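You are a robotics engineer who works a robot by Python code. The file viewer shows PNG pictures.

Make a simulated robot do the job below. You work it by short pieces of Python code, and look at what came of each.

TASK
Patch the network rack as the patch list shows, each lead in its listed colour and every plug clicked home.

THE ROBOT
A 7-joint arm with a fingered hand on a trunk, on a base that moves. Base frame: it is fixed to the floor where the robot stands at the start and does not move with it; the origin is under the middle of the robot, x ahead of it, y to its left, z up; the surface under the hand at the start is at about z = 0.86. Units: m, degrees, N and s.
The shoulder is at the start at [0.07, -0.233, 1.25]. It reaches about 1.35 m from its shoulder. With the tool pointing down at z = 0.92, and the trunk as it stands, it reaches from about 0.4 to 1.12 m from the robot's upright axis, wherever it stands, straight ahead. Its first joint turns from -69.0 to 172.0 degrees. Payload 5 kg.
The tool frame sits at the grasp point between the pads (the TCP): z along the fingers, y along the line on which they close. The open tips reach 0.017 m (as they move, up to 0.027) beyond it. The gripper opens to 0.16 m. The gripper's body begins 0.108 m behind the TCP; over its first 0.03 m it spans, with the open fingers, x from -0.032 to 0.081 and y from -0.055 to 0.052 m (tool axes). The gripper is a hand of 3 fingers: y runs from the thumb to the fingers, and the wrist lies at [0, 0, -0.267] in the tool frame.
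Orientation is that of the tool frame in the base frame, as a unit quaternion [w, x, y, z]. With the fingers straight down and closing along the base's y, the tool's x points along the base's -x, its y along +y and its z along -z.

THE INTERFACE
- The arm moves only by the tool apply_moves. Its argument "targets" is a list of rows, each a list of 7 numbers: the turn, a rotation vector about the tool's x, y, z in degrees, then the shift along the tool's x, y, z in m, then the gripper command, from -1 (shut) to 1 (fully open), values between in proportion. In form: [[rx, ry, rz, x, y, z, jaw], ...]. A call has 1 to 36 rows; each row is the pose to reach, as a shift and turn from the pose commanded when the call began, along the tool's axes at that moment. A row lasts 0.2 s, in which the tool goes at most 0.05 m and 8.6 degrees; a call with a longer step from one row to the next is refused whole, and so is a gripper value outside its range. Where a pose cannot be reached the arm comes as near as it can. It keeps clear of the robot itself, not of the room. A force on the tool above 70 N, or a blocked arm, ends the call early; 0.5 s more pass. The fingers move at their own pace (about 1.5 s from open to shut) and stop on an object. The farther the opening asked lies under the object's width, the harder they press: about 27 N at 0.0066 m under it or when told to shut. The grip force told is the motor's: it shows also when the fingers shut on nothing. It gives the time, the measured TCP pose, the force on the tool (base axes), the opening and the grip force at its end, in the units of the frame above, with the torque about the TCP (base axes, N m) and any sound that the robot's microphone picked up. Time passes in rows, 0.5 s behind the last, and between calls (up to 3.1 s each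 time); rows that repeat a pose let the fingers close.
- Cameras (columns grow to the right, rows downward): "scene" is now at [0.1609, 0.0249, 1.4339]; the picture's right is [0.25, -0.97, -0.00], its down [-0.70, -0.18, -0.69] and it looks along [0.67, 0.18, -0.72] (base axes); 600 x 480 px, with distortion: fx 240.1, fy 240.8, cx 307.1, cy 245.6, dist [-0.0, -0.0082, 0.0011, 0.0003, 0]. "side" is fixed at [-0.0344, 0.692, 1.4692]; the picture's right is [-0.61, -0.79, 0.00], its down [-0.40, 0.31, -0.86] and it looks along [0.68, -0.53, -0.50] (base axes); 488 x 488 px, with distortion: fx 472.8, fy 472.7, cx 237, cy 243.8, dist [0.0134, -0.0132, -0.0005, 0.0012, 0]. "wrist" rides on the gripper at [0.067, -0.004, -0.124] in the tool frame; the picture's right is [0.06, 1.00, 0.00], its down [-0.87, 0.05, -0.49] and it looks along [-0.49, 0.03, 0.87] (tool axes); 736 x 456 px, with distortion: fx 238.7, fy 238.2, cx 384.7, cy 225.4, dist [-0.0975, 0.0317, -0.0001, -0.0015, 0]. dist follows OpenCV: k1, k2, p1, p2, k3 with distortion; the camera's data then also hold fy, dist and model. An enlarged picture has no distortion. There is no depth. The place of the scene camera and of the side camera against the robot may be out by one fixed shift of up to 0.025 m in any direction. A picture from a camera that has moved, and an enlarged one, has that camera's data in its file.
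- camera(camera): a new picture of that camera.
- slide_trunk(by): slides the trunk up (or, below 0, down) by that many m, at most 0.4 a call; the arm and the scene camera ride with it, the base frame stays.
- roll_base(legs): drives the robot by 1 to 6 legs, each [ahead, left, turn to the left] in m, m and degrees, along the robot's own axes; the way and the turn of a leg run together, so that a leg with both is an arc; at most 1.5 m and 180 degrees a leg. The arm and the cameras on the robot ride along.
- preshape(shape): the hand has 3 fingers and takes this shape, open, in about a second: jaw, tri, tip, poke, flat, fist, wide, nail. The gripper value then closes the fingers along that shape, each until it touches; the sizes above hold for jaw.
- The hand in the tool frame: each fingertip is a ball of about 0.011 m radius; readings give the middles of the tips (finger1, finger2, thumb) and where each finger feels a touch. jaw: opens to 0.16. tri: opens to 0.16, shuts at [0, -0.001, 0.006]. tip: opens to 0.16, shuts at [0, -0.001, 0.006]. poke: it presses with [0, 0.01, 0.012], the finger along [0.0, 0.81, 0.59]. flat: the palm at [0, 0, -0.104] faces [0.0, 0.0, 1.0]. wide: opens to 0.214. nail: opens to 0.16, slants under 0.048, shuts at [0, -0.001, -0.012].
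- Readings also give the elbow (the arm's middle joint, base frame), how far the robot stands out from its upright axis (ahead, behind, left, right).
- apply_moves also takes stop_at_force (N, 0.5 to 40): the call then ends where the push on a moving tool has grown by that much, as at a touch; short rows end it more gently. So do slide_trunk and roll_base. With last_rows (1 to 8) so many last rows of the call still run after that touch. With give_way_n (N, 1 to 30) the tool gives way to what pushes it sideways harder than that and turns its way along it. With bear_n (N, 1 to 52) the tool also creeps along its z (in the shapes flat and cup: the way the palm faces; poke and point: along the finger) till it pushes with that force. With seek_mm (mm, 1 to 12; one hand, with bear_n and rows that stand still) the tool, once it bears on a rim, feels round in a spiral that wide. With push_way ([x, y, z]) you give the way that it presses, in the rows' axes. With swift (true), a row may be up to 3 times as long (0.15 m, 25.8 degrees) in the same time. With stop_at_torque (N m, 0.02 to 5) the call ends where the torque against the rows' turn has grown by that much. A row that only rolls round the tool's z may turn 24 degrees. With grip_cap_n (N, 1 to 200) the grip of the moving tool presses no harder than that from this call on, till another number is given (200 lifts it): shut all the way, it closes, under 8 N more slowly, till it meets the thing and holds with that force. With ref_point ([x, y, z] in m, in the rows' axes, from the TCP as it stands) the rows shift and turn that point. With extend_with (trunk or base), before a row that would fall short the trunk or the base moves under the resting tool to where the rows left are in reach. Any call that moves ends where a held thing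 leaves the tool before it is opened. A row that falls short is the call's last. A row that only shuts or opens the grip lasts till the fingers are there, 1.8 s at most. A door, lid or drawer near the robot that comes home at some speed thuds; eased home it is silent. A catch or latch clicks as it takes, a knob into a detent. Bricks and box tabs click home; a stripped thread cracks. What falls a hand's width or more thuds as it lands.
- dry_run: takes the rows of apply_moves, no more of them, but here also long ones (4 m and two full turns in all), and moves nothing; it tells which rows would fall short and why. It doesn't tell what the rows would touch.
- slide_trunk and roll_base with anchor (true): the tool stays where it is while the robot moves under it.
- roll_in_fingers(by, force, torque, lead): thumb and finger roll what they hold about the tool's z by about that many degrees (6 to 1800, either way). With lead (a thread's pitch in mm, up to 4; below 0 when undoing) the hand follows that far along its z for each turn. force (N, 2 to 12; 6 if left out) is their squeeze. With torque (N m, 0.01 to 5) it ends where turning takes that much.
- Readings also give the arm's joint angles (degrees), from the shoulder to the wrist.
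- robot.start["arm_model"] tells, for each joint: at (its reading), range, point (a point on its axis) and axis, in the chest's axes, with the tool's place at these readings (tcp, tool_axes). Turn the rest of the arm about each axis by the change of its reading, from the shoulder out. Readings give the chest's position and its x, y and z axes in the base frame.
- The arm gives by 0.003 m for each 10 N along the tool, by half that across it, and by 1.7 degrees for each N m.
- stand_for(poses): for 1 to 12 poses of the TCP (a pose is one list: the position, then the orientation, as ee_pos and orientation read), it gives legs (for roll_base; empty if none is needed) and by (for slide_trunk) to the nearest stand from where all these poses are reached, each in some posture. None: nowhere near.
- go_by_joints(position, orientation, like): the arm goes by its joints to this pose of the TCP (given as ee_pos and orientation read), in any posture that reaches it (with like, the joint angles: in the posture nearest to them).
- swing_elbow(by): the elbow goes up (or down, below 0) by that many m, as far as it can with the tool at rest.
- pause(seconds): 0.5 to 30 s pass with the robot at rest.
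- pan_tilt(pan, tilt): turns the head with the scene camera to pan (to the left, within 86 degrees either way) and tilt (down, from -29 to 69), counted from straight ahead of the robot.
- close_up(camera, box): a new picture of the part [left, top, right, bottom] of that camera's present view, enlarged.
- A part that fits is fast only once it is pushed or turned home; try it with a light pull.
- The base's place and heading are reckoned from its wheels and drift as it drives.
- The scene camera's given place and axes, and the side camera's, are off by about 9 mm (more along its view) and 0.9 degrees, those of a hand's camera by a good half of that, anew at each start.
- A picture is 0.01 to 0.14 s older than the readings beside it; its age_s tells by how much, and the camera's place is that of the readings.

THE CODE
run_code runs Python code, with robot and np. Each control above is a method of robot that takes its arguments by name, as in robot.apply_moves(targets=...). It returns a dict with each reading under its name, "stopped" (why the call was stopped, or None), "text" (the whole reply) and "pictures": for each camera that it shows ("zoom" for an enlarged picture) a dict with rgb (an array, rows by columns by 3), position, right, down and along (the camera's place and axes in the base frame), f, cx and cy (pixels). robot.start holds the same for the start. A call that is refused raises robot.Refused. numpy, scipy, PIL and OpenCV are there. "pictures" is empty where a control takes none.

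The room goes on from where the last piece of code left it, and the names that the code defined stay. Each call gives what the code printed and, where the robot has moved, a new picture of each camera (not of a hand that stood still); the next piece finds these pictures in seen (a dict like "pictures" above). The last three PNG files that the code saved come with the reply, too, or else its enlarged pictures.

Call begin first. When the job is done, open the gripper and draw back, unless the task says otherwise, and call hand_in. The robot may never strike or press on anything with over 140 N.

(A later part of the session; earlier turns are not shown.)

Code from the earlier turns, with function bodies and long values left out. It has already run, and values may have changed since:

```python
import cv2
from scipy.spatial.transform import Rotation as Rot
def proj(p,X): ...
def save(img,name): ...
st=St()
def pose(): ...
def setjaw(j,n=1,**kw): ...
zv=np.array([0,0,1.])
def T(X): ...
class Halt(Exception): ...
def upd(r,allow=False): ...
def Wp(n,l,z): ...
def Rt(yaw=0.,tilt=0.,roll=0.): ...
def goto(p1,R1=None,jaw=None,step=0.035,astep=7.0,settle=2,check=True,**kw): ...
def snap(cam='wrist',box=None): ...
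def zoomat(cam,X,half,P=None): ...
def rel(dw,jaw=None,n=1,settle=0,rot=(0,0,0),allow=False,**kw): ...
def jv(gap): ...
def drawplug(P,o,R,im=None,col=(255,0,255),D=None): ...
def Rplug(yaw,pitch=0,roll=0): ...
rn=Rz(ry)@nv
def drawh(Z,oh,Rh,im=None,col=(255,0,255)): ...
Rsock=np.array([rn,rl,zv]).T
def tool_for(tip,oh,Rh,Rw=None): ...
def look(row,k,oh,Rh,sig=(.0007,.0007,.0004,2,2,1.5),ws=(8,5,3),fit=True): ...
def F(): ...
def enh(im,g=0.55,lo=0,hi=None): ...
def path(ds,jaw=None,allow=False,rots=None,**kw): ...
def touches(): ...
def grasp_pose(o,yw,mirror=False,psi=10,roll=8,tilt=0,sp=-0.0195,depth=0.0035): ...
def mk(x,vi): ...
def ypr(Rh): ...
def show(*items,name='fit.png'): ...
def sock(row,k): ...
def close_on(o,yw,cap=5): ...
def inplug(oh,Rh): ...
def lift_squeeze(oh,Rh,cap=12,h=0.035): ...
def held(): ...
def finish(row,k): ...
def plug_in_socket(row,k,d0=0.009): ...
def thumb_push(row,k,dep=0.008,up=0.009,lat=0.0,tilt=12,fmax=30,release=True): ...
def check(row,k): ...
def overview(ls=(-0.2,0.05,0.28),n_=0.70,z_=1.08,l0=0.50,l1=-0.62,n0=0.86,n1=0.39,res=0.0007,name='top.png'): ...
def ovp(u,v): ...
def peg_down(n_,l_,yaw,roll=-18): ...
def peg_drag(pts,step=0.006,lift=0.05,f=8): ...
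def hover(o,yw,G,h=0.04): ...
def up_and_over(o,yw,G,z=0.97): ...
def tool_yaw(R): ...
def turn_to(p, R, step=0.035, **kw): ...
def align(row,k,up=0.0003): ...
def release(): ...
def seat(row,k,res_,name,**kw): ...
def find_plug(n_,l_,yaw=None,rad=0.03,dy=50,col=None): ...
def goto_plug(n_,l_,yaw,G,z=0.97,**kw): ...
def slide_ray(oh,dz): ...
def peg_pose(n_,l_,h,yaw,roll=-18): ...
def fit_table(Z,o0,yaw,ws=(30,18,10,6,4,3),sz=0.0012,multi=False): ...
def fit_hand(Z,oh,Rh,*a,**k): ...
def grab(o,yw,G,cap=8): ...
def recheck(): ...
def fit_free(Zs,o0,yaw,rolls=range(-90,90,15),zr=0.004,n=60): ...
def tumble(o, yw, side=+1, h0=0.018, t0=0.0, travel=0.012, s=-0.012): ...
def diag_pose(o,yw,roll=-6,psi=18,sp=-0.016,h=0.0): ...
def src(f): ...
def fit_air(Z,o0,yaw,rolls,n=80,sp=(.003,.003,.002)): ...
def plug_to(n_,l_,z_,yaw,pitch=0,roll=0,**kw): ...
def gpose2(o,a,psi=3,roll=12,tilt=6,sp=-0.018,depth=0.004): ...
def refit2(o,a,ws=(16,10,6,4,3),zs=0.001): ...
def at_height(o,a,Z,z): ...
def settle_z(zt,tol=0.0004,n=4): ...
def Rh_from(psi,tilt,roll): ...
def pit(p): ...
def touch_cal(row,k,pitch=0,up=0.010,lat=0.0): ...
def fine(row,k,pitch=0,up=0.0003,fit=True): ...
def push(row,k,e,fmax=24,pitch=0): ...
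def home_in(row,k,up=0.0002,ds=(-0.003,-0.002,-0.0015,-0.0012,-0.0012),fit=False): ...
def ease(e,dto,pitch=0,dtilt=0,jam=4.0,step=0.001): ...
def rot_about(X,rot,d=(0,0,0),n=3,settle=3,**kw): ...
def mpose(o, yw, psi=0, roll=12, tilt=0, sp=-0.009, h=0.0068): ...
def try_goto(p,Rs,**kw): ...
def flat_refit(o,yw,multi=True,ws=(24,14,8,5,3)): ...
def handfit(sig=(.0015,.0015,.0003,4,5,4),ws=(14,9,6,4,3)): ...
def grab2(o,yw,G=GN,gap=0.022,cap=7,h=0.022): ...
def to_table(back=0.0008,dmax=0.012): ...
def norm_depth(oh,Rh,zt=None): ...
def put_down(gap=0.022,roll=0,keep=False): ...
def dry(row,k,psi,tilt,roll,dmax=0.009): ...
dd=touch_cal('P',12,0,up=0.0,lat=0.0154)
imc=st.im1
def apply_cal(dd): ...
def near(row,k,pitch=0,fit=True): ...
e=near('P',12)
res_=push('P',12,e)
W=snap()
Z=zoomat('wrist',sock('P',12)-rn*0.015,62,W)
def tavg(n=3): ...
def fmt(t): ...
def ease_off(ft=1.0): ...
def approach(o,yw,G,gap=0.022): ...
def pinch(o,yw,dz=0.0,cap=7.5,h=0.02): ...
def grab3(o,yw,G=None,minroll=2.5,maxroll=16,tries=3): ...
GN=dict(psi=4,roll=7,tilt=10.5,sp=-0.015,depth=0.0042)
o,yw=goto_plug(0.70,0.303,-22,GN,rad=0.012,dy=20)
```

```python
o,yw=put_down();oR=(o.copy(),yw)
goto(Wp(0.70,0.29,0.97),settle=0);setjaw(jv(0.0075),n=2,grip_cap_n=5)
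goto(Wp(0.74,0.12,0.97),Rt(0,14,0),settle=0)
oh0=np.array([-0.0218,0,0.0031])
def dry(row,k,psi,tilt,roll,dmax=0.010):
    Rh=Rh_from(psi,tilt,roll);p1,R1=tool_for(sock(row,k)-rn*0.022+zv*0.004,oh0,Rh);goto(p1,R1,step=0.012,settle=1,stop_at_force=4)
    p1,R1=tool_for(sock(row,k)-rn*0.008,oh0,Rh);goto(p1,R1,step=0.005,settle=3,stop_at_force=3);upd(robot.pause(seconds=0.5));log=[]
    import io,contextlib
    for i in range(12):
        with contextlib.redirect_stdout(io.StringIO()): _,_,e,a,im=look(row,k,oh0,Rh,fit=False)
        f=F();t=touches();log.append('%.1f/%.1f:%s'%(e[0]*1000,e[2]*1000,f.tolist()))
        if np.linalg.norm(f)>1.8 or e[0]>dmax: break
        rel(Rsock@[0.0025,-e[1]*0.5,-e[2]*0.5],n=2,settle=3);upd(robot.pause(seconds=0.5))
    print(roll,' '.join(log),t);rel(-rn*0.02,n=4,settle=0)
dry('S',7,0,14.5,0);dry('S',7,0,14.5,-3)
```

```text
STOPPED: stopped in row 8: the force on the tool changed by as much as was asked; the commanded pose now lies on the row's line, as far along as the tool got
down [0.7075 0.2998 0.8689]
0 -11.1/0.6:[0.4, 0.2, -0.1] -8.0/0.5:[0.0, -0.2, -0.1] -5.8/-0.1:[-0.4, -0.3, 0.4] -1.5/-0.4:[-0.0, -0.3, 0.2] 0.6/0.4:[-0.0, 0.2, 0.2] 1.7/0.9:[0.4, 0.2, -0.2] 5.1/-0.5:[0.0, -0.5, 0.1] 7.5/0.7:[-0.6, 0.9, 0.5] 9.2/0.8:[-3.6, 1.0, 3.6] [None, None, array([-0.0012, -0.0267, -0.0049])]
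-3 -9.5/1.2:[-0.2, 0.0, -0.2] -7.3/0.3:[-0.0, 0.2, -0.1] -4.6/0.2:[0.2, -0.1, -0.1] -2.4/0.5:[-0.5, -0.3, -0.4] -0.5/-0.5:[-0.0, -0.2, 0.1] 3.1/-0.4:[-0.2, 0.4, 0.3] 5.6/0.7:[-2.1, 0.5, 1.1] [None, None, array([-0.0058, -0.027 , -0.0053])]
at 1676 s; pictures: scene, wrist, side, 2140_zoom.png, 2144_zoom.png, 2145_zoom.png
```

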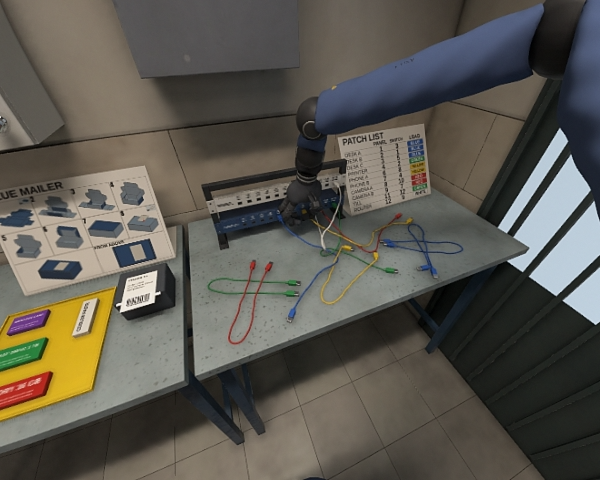

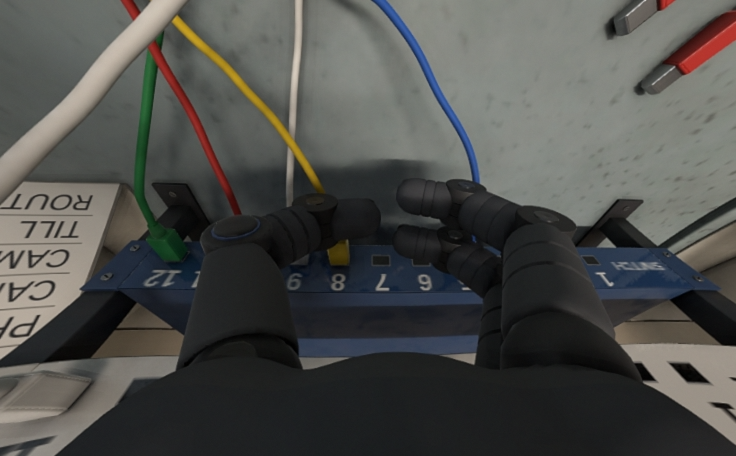

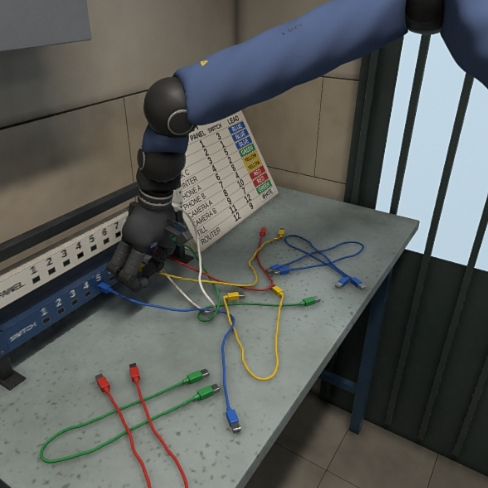

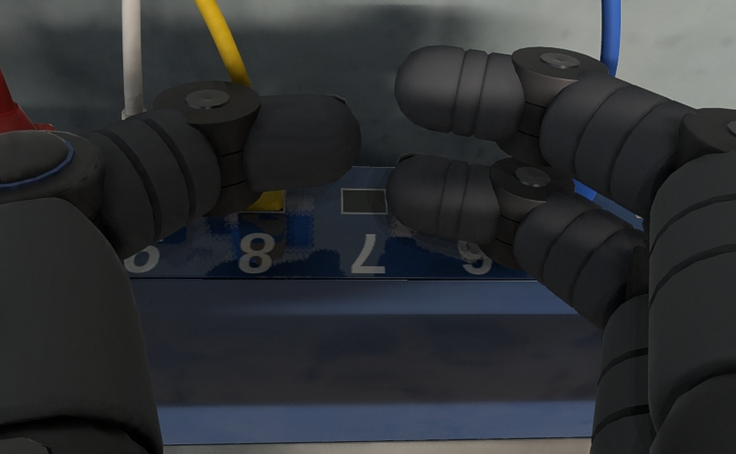

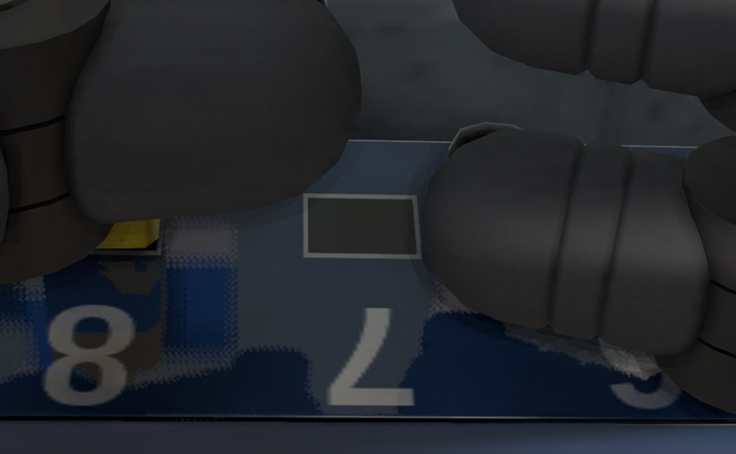

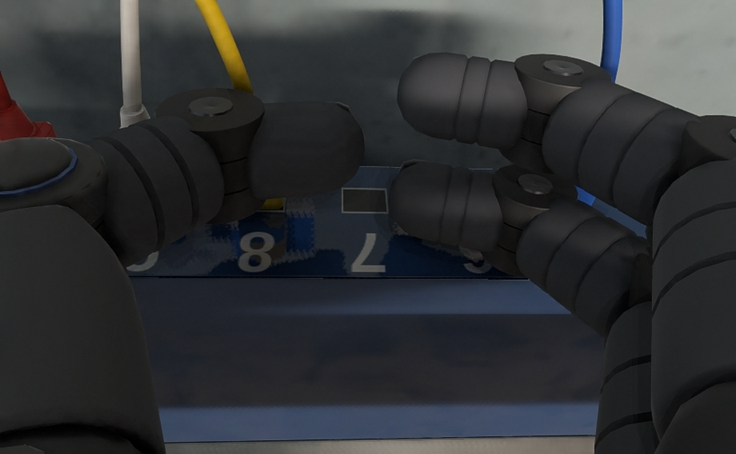

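```python
def push(row,k,e,fmax=24,addroll=0.0):
    log=[];snapped=False;f=np.zeros(3);hard=False;d=e[0]*1000;cum=0;rolled=0
    sf=(st.Rh.T@(np.array(st.r['fingertips'][1])-st.oh))[0];dmax=13-(sf*1000+9.5)+1.0
    for i in range(22):
        kw={}
        if d>5.5 and not hard and rolled>=addroll-0.01: hard=True;kw=dict(grip_cap_n=25)
        dr=min(addroll-rolled,max(2.5,addroll/2.5)) if d>3.3 else 0;rolled+=dr
        p,R=pose();r=rot_about(p+R@st.oh,-rn*dr,Rsock@[0.0013,np.clip(f[1]*0.00008,-.0003,.0003),np.clip(f[2]*0.0001,-.0003,.0003)],n=2,settle=2,**kw);cum+=1.3
        f=F();d=e[0]*1000+cum+0.3*f[0];log.append('%.1f:%s'%(d,f.tolist()))
        if 'snap' in r['text']: snapped=True;break
        if f[0]<-5.5 and d<4.0: print(' '.join(log),fmt(touches()));return 'jam'
        if f[0]<-fmax or d>dmax+1.5: break
        if sum(t is not None for t in touches())<2: break
    print(' '.join(log));print('snapped',snapped,'dmax %.1f'%dmax,fmt(touches()),st.r['gripper_force']);return 'snap' if snapped else 'part'
def insert(row,k,name,want=5.0,cal=True,fit=True):
    import io,contextlib
    im0=handfit();a=ypr(st.Rh)
    if cal:
        dd=touch_cal(row,k,0,up=0.010 if row=='S' else 0.0095);apply_cal(dd)
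    with contextlib.redirect_stdout(io.StringIO()): e=near(row,k,fit=fit)
    print('e',(e*1000).round(1),st.a.round(1),fmt(touches()));show(im0,st.im2)
    if abs(e[1])>0.0011 or abs(e[2])>0.0012 or abs(st.a).max()>3.5: raise Halt('not centred')
    res_=push(row,k,e,addroll=max(0,want-ypr(st.Rh)[2]));st.res=res_
    if res_=='snap': seat(row,k,res_,name)
    else: show(im0,st.im2,enh(zoomat('wrist',sock(row,k)-rn*0.015,62)['rgb'],0.7))
rel(Rsock@[-0.03,0.02,0.04],n=4,settle=0,jaw=jv(0.03));goto(Wp(0.70,0.29,0.97),Rt(-20,10,6),settle=0)
o,yw=hover(*oR,GN)
ok=grab3(o,yw,minroll=-2,maxroll=10)
```

```text
plug [0.7099 0.3019 0.8653] yaw -23.3 rms 0.73 sc 167 dz -1.9 | plug [0.7079 0.3012 0.8653] yaw -23.3 rms 0.86 sc 184 dz -2.5 |  err [-2.5 -1.2 -8.9]
plug [0.7082 0.3016 0.8658] yaw -23.3 rms 1.03 sc 187 dz -0.5 |  err [-0.5  0.1 -2. ]
STOPPED: stopped in row 10: the force on the tool changed by as much as was asked; the commanded pose now lies on the row's line, as far along as the tool got
table f 0.9 z 0.8657 [True, False, False]
 closed [[9.7, 2.0, -3.5], [-12.8, 5.8, -4.8], [1.2, -8.3, -7.8]]
in hand d mm [ 0.8  0.7 -0.3] ypr [ 2.6 -1.  -0.9] rms 0.70 score 103 sd [0.2 0.  0.3 0.1 0.3 0.6]
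oh [-21.3   0.2   2.8] [ 1.2 11.5  6.1]
 lifted 7.6 [[10.0, 2.4, -1.9], [-12.7, 6.1, -1.7], [-1.2, -7.0, -5.8]]
in hand d mm [-0.1  0.1  0.2] ypr [ -1.5  -0.5 -10. ] rms 0.49 score 93 sd [0.1 0.  0.3 0.1 0.3 0.6]
oh [-20.7  -0.5   2.3] psi,tilt,roll [ 0.5 12.3 -4.1] 7.6 [[-30.7, 1.9, -1.9], [-8.9, 6.2, 2.5], [-20.8, -6.7, 3.5]]
== try 0 bad [ 0.5 12.3 -4.1]
STOPPED: stopped in row 5: the force on the tool changed by as much as was asked; the commanded pose now lies on the row's line, as far along as the tool got
down [0.708  0.3034 0.8699]
plug [0.7088 0.3034 0.8653] yaw -23.0 rms 0.92 sc 180 dz -2.2 |  err [ -0.7   1.2 -10.5]
plug [0.7083 0.3048 0.8661] yaw -22.4 rms 0.77 sc 165 dz 0.4 |  err [ 0.1 -0.  -1.2]
STOPPED: stopped in row 7: the force on the tool changed by as much as was asked; the commanded pose now lies on the row's line, as far along as the tool got
table f -0.0 z 0.8665 [False, False, False]
 closed [[8.8, 3.3, -2.2], [-9.0, 5.9, -0.8], [-3.6, -8.1, -3.0]]
 closed [[8.9, 5.0, -1.9], [-10.2, 7.2, -2.2], [-1.8, -7.1, -5.1]]
in hand d mm [-1.1  1.5 -0.1] ypr [-2.3 -1.  -0.7] rms 0.55 score 98 sd [0.2 0.  0.3 0.1 0.3 0.7]
oh [-22.2   0.4   3.9] [ 5.8 11.4  8.7]
 lifted 7.4 [[9.2, 5.2, -2.1], [-10.1, 7.1, -2.0], [-4.3, -6.7, -4.0]]
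in hand d mm [0.2 0.  0.2] ypr [-0.2 -0.8 -2.4] rms 0.58 score 99 sd [0.1 0.  0.3 0.1 0.3 0.7]
oh [-21.5   0.3   3.7] psi,tilt,roll [ 5.5 12.5  6.3] 7.4 [[-31.9, 2.3, -1.6], [-12.7, 6.3, 1.7], [-17.6, -8.5, 4.2]]
== try 1 OK [ 5.5 12.5  6.3]
at 1738 s; pictures: scene, wrist, side, fit.png
```

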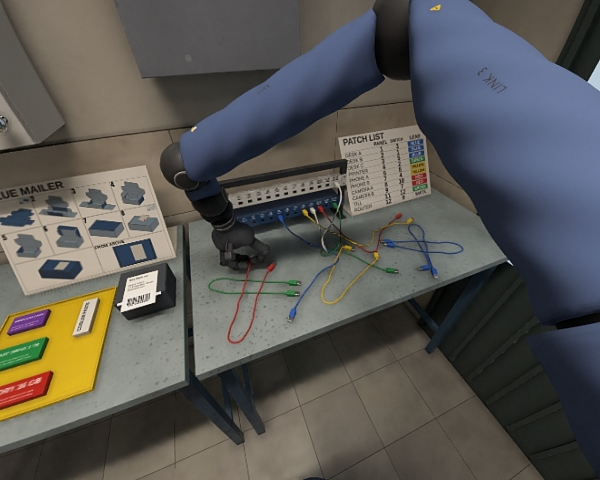

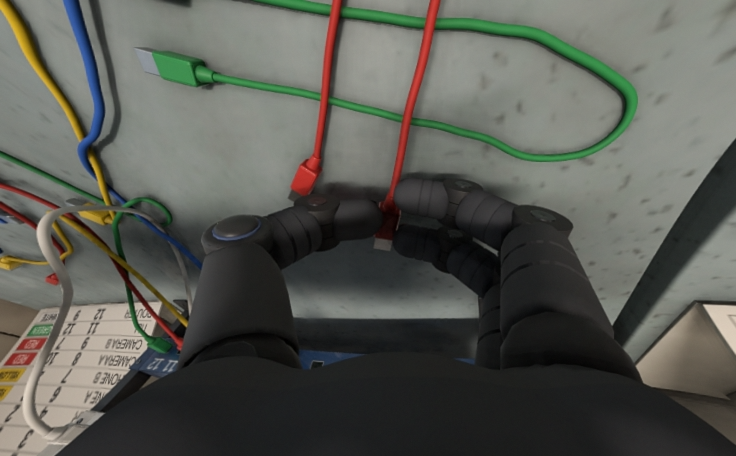

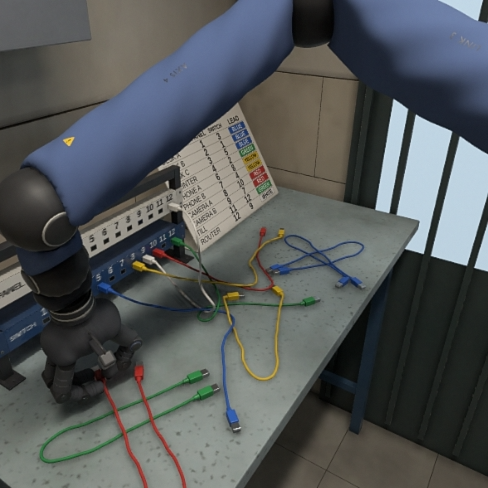

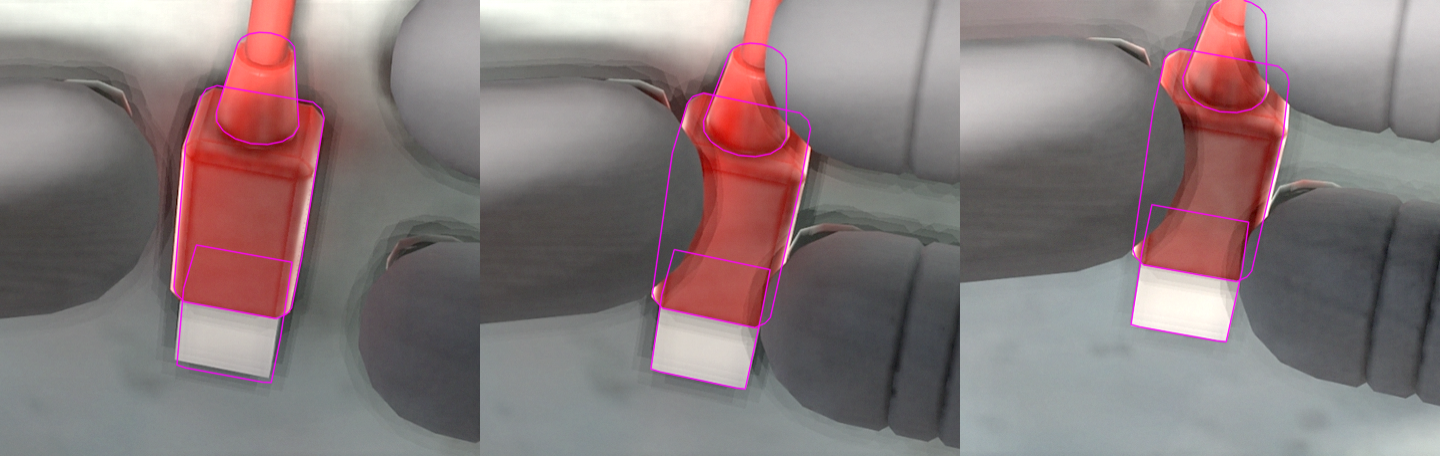

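```python
c=T(sock('S',7))
plug_to(0.73,0.27,0.935,-24,10,0,step=0.012,astep=4,settle=0);held()
plug_to(0.76,0.15,0.955,-18,10,0,step=0.012,astep=4,settle=1);held();print(fmt(touches()))
plug_to(0.78,c[1],0.946,0,0,0,step=0.01,astep=4,settle=2);upd(robot.pause(seconds=1));print(fmt(touches()))
im=handfit();show(im);a=ypr(st.Rh)
if touches()[0] is not None and a[1]>6: insert('S',7,'red R1',want=4)
```

```text
[[9.1, 4.2, -1.8], [-9.6, 6.6, -2.3], [-4.6, -7.2, -4.4]]
[[9.5, 5.1, -2.0], [-10.4, 6.9, -2.3], [-4.3, -7.4, -4.4]]
in hand d mm [-0.1  0.2  0.2] ypr [-0.4 -0.2 -1.5] rms 0.55 score 99 sd [0.2 0.  0.3 0.1 0.3 0.8]
oh [-21.4   0.3   3.8] psi,tilt,roll [ 5.6 12.9  4.7] 7.5 [[-31.7, 2.2, -1.7], [-12.6, 5.9, 2.9], [-17.9, -8.8, 4.7]]
in hand d mm [-0.1  0.   0.2] ypr [-0. -0. -0.] rms 0.55 score 99 sd [0.2 0.  0.3 0.1 0.3 0.8]
oh [-21.4   0.3   3.8] psi,tilt,roll [ 5.6 12.9  4.7] 7.5 [[-31.7, 2.2, -1.7], [-12.6, 5.9, 2.9], [-17.9, -8.8, 4.7]]
-3.3:0.0 -4.4:-0.2 -4.4:0.0 -3.8:0.0 -2.9:-0.1 -2.7:-0.3 -2.5:-0.3 -1.0:-0.2 -1.0:-0.2 0.6:-0.5 0.6:-0.2 0.6:-0.2 0.6:-0.4 1.7:-1.7 [-1.7 -0.3  0.2]
rack_loc: no match
tip-socket (in,left,up) mm [1.15 1.62 8.97] ypr [-0.3 -0.3  0. ]
tip correction (n,l,z) mm [-0.98 -0.03  0.9 ]
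a0 -0.1
e [-0.5  0.1 -0.2] [ 0.7 -0.4 -0.9] [[8.5, 4.7, -1.1], [-10.2, 7.5, -2.1], [-4.3, -6.6, -4.1]]
0.9:[0.1, -0.1, -0.1] 2.0:[-0.5, -0.7, -0.8] 2.4:[-3.3, -1.4, 0.2] 3.6:[-3.7, -0.8, -0.0] 4.8:[-4.0, -1.6, -0.1] 6.0:[-4.4, -0.3, 0.2] 6.8:[-6.2, -2.0, 1.9] 8.0:[-6.3, -0.8, 1.0] 8.5:[-9.0, -1.5, 1.5] 8.8:[-12.3, -1.3, 2.6] 11.1:[-9.2, -1.5, 3.0] 11.4:[-12.3, -1.7, 1.0] 12.2:[-14.1, -1.6, 2.1] 13.4:[-14.4, -1.5, 1.4] 13.6:[-18.0, -1.2, 0.4] 13.8:[-21.7, -0.4, 0.1] 13.9:[-25.7, -0.6, 1.2]
snapped False dmax 13.5 [[10.3, -3.3, -8.7], [-16.8, 10.2, -0.8], [-4.4, -4.2, -3.1]] 24.5
at 1793 s; pictures: scene, wrist, side, fit.png
```

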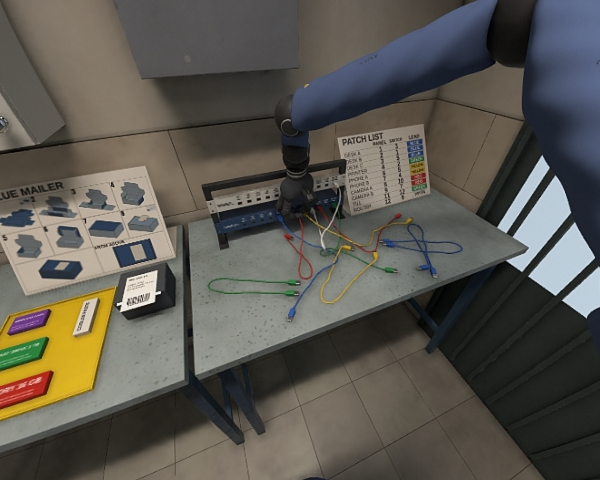

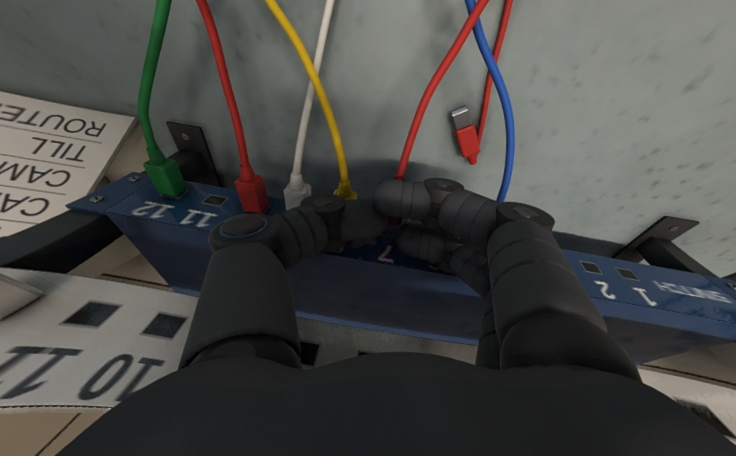

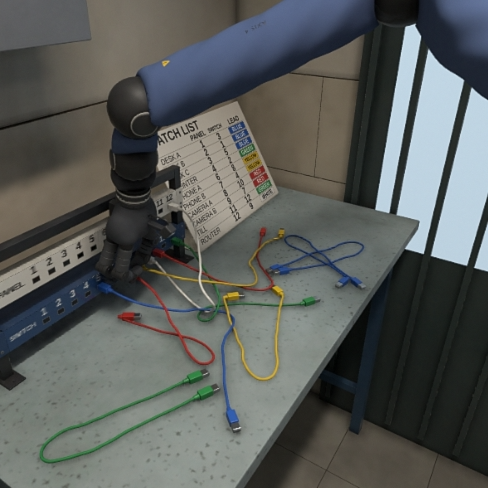

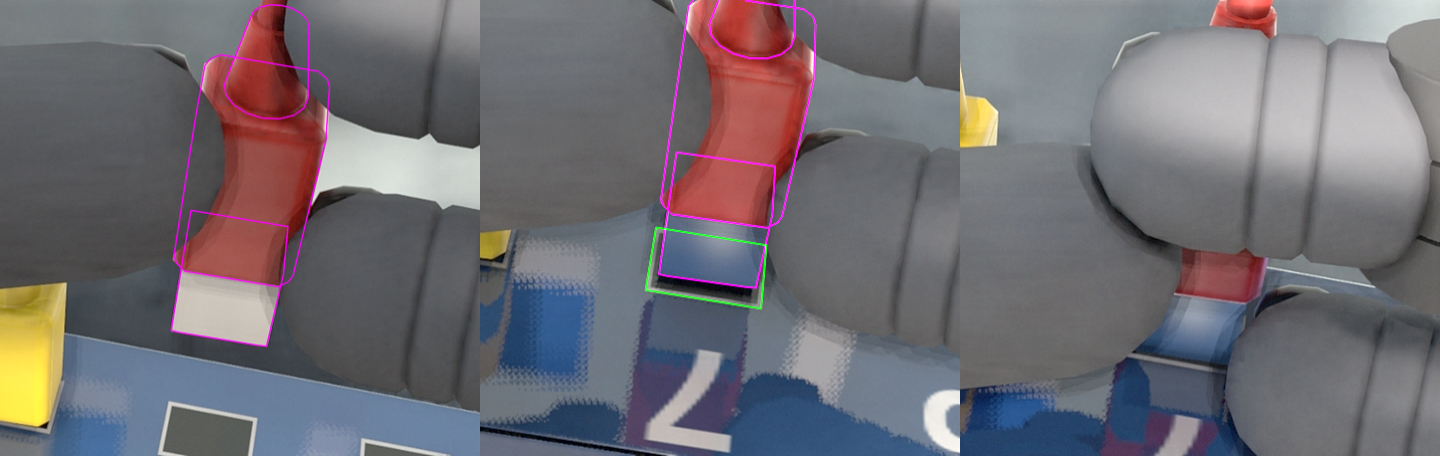

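```python
setjaw(jv(0.016),n=2,grip_cap_n=5);upd(robot.pause(seconds=0.8));print(F(),fmt(touches()))
rel(Rsock@[-0.006,0,0.002],n=4,settle=2);print(F(),fmt(touches()))
path([Rsock@[-0.001*i,0,0.003*i] for i in(1,2,3,4,5,5)]);setjaw(jv(0.022))
im=check('S',7);show(im)
```

```text
[-0.6  1.7  1.8] [None, None, [3.1, -22.0, -3.0]]
[-2.7  1.  -0.8] [None, [-24.6, 18.5, -9.2], [6.9, -22.2, -1.6]]
rack n=9 dt [-0.8  1.6 -1. ] rms 0.08 | depth 13.2 [-0.1146 -0.0049] [0.1 0.1 0. ] rms 0.27
at 1803 s; pictures: scene, wrist, side, fit.png
```

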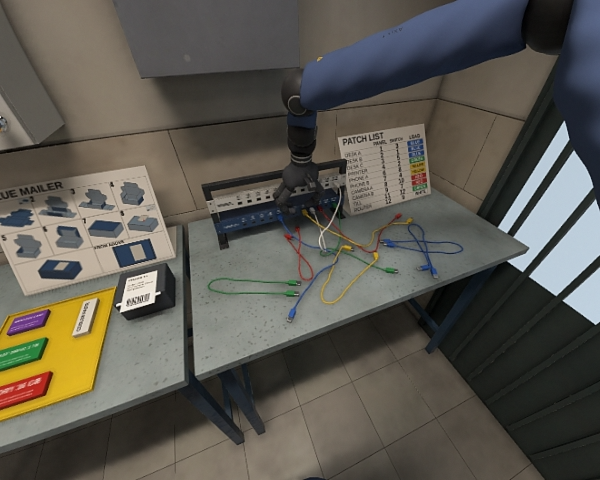

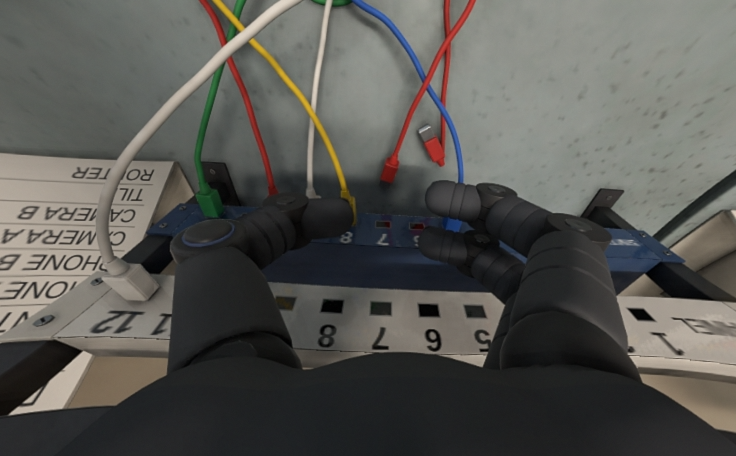

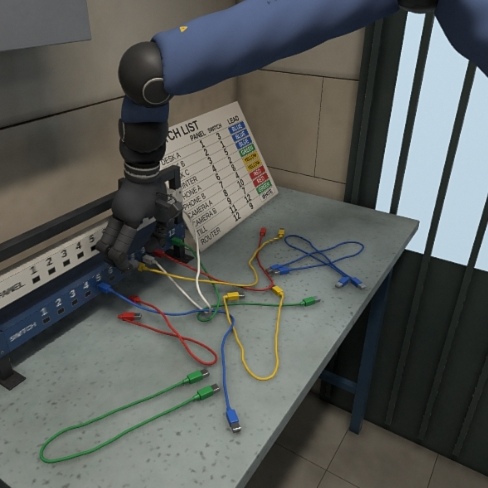

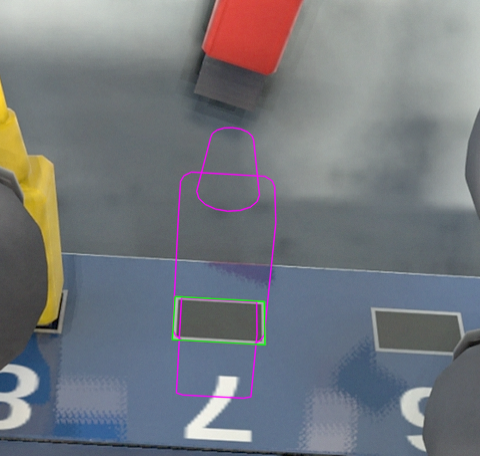

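```python
goto(Wp(0.72,0.13,1.08),Rt(0,0),settle=0)
overview(ls=(0.13,0.30),n_=0.66,z_=1.10,l0=0.50,l1=-0.16,res=0.0005)
S=zoomat('side',Wp(0.68,0.18,0.87),100);save(S['rgb'],'a.png')
```

```text
at 1810 s; pictures: scene, wrist, side, top.png, a.png
```

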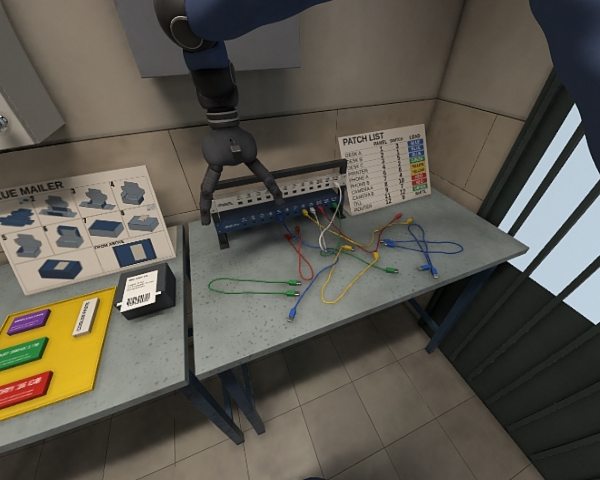

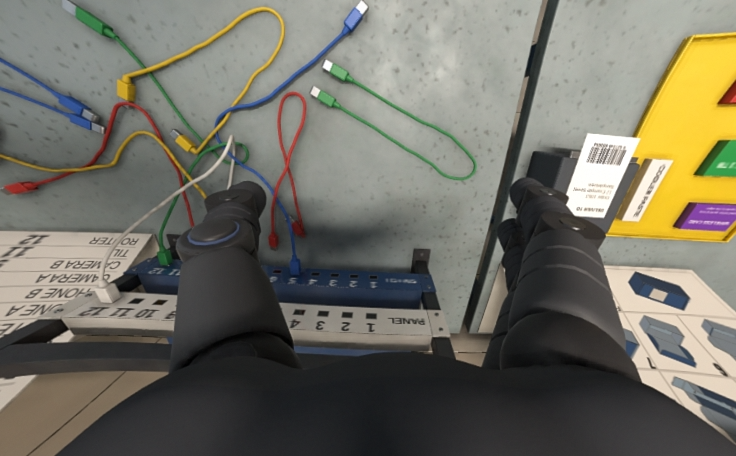

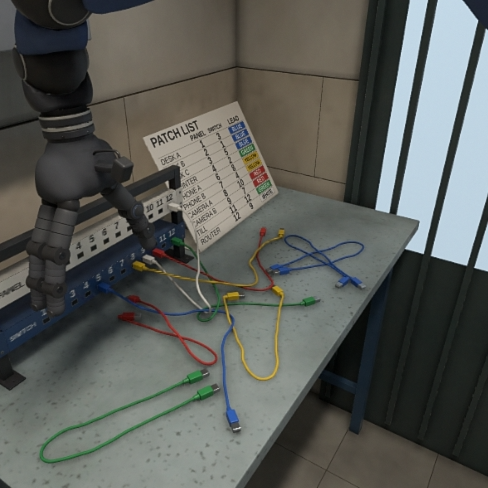

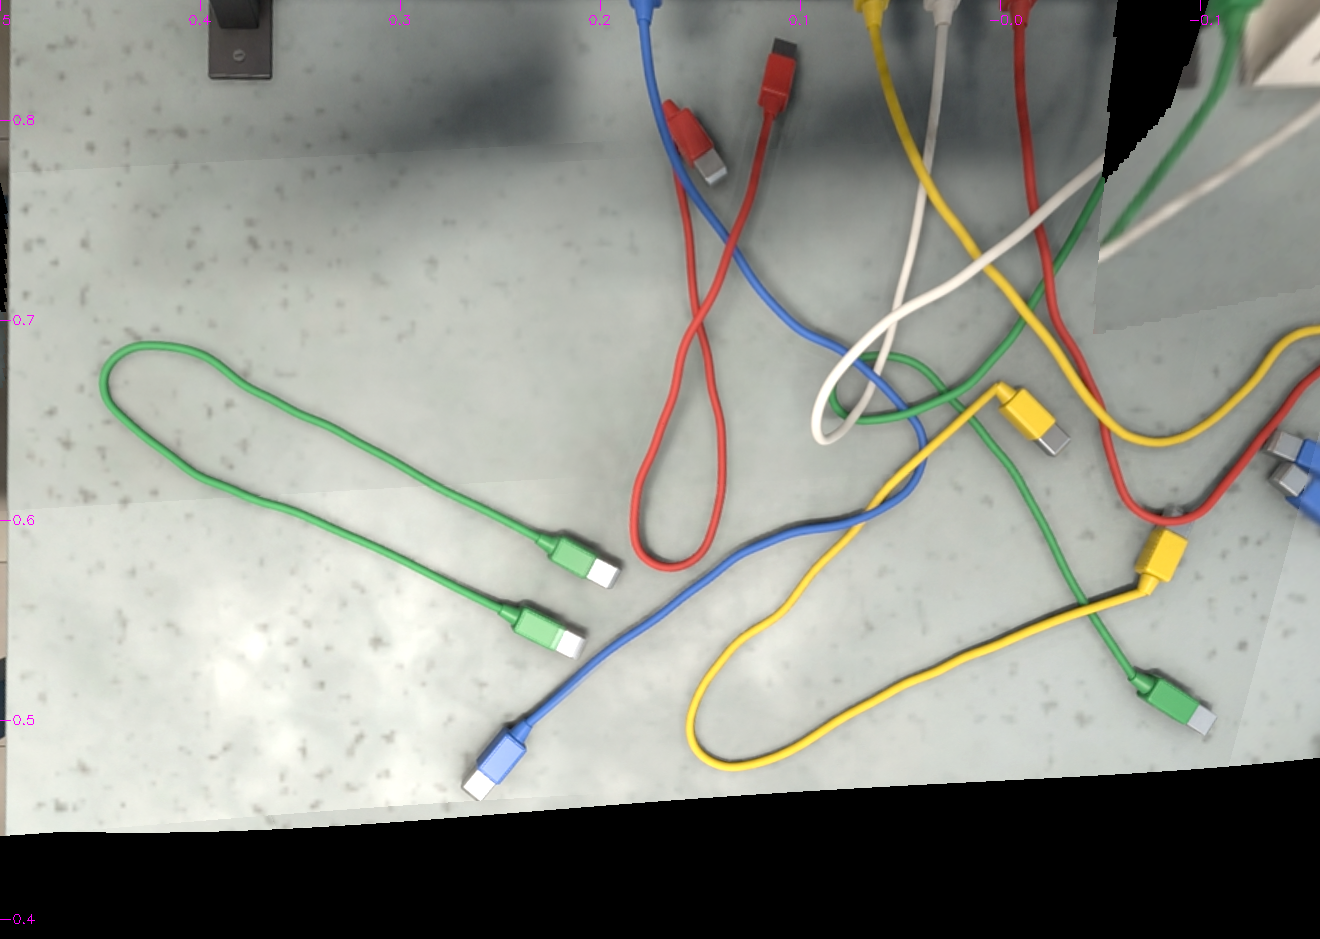

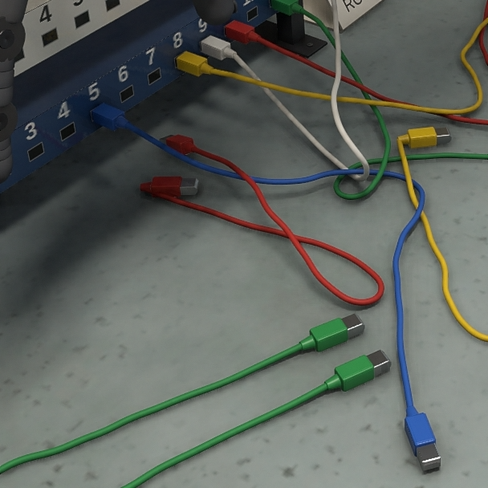

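```python
X=ovp(698,322);print(T(X))
R=Rt(-5,0,3);c=np.array([-0.004,-0.0011,0.0]);p=X-R@c
goto([p[0],p[1],0.98],R,jaw=jv(0.024),settle=0,grip_cap_n=6);goto([p[0],p[1],0.895],R,step=0.015,settle=3,stop_at_force=3);upd(robot.pause(seconds=0.6))
W=snap();im=W['rgb'].copy();u=proj(W,X)[0];cv2.circle(im,(int(u[0]),int(u[1])),4,(255,0,255),1);save(enh(im,0.8),'a.png')
```

```text
[0.699 0.151 0.866]
at 1817 s; pictures: scene, wrist, side, a.png
```

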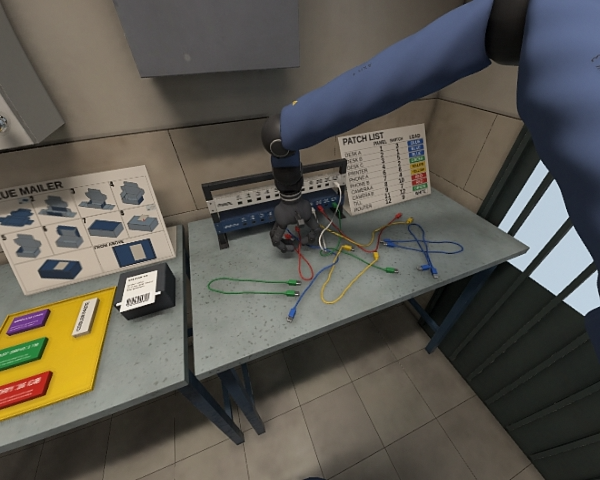

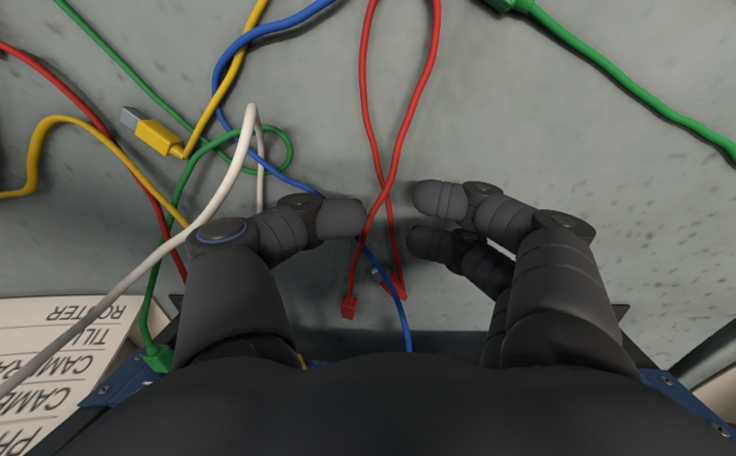

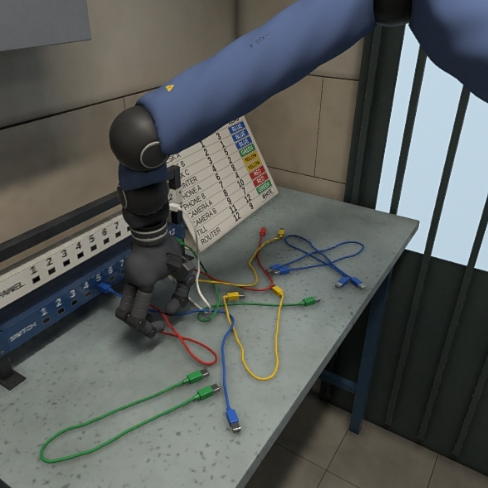

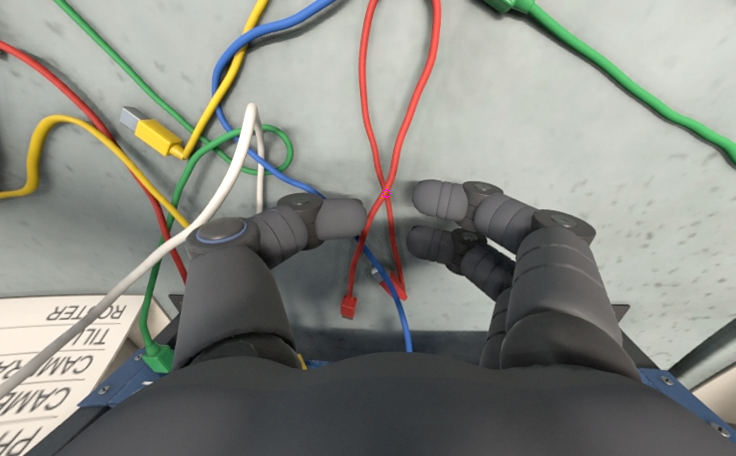

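```python
rel(Wp(-0.013,0.001,-0.022),n=4,settle=2,jaw=jv(0.021),stop_at_force=3)
rel([0,0,-0.016],n=16,stop_at_force=3);ease_off(1.5);print(T(pose()[0]),fmt(touches()))
setjaw(-1,n=1,grip_cap_n=6);upd(robot.pause(seconds=2));print(st.r['fingertips'],fmt(touches()),st.r['gripper_force'])
im0=enh(snap('wrist',[300,150,480,262])['rgb'],0.7)
rel(Wp(-0.02,0.01,0.012),n=6,settle=2);upd(robot.pause(seconds=0.5));print(fmt(touches()),st.r['gripper_force'])
show(im0,enh(snap('wrist',[300,150,480,262])['rgb'],0.7))
```

```text
STOPPED: stopped in row 15: the force on the tool changed by as much as was asked; the commanded pose now lies on the row's line, as far along as the tool got
[0.6825 0.1543 0.8603] [[14.5, 22.3, -1.5], None, None]
[[0.015, 0.0055, -0.012], [-0.0151, 0.0057, -0.0117], [0.0, -0.0107, -0.0127]] [None, None, None] 6.3
[None, None, None] 5.9
at 1828 s; pictures: scene, wrist, side, fit.png
```

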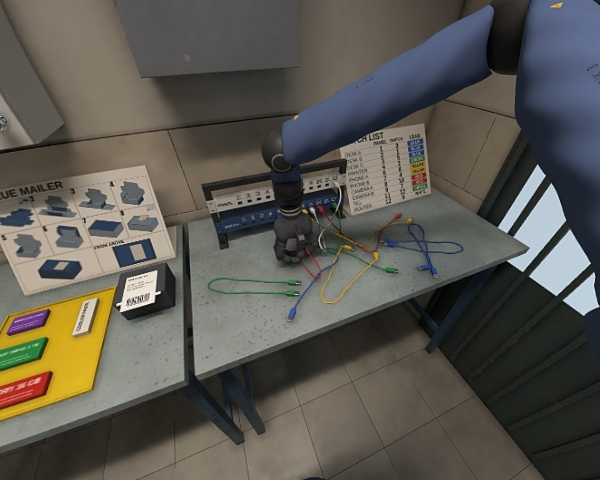

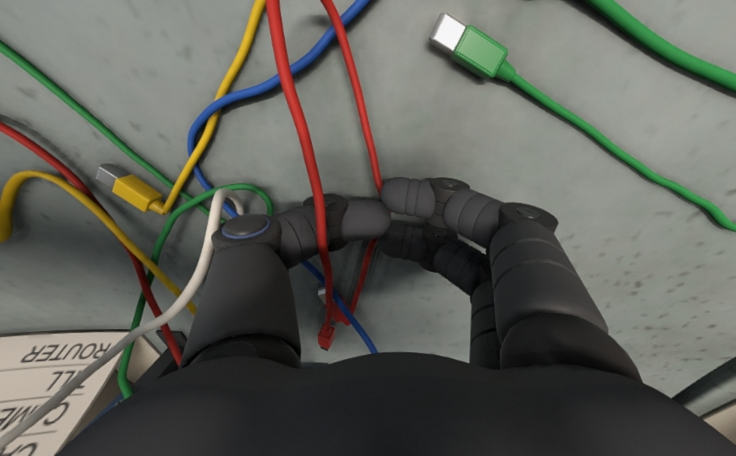

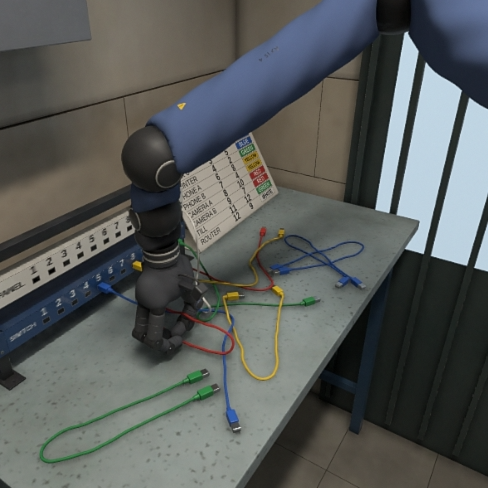

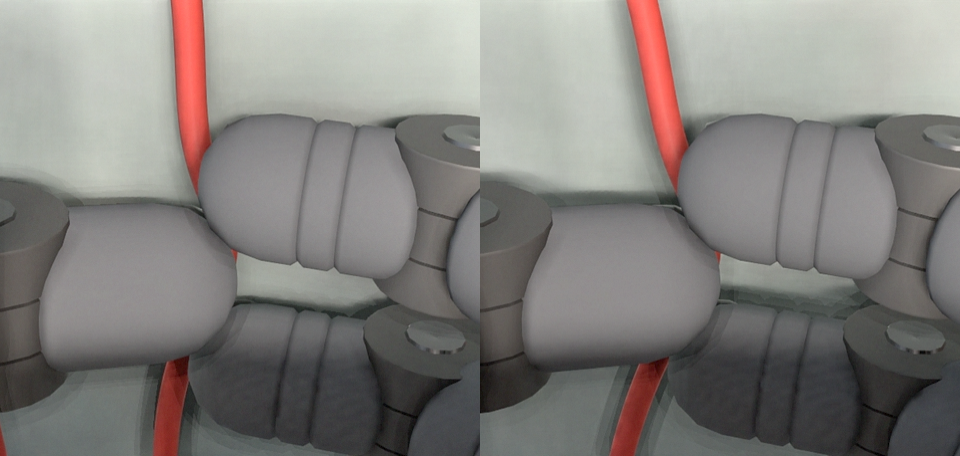

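```python
goto(Wp(0.64,0.215,0.885),Rt(-15,0,0),step=0.008,settle=1)
A=snap('scene',[190,190,370,350])
goto(Wp(0.59,0.29,0.915),Rt(-25,0,0),step=0.01,settle=2)
B_=snap('scene',[190,190,370,350]);save(np.hstack([A['rgb'],B_['rgb']]),'a.png')
```

```text
at 1834 s; pictures: scene, wrist, side, a.png
```

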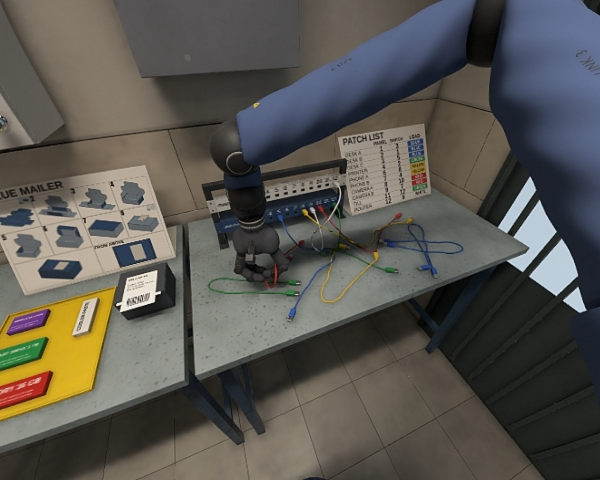

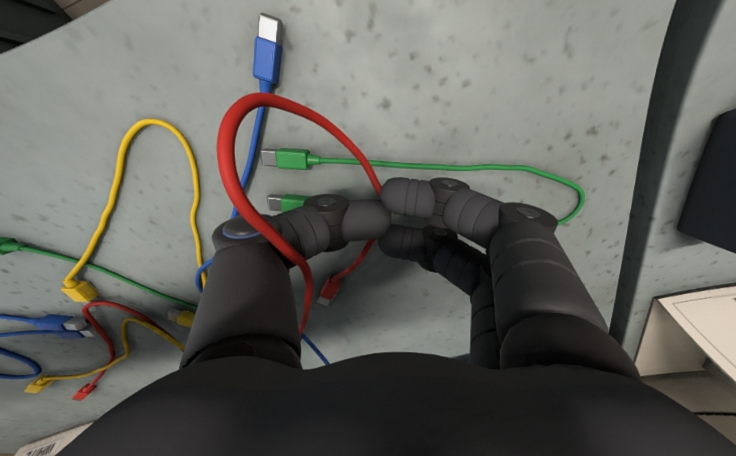

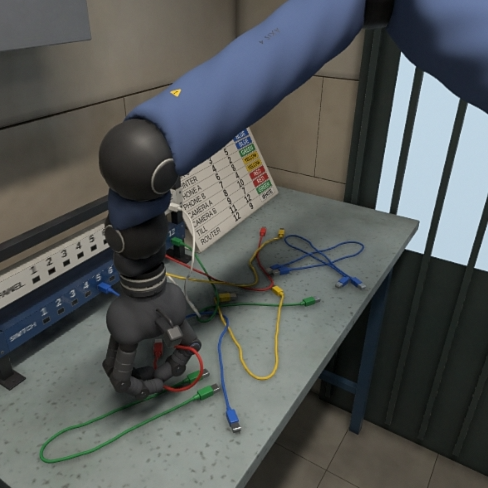

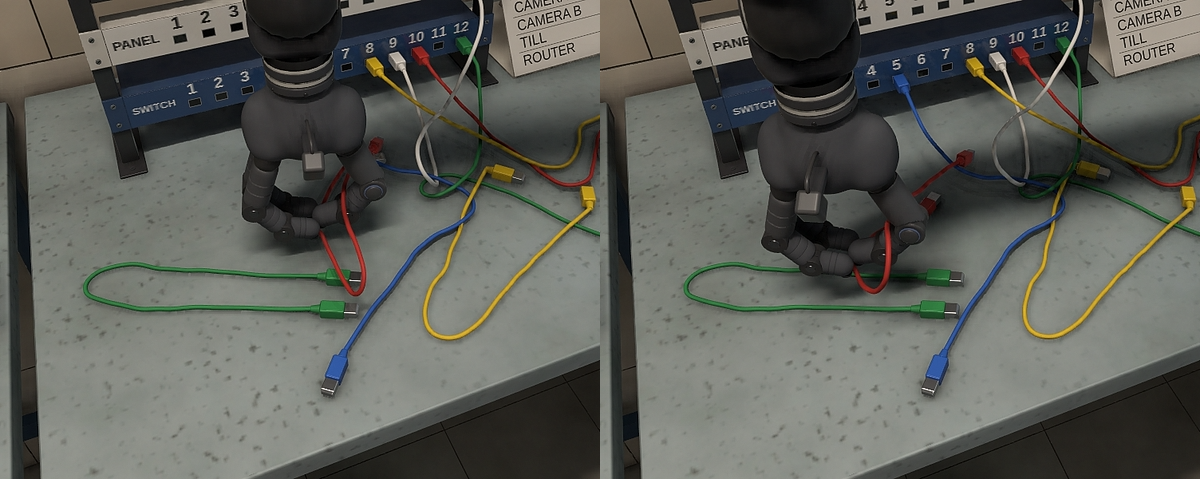

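```python
goto(Wp(0.59,0.335,0.945),Rt(-32,0,0),step=0.01,settle=0)
goto(Wp(0.60,0.385,0.915),Rt(-38,0,0),step=0.01,settle=0)
goto(Wp(0.605,0.39,0.885),Rt(-38,0,0),step=0.008,settle=2,stop_at_force=4)
A=snap('scene',[170,190,350,350])
rel([0,0,0.02],n=8,settle=4,jaw=0.3);upd(robot.pause(seconds=1))
B_=snap('scene',[170,190,350,350]);save(np.hstack([A['rgb'],B_['rgb']]),'a.png')
```

```text
at 1844 s; pictures: scene, wrist, side, a.png
```

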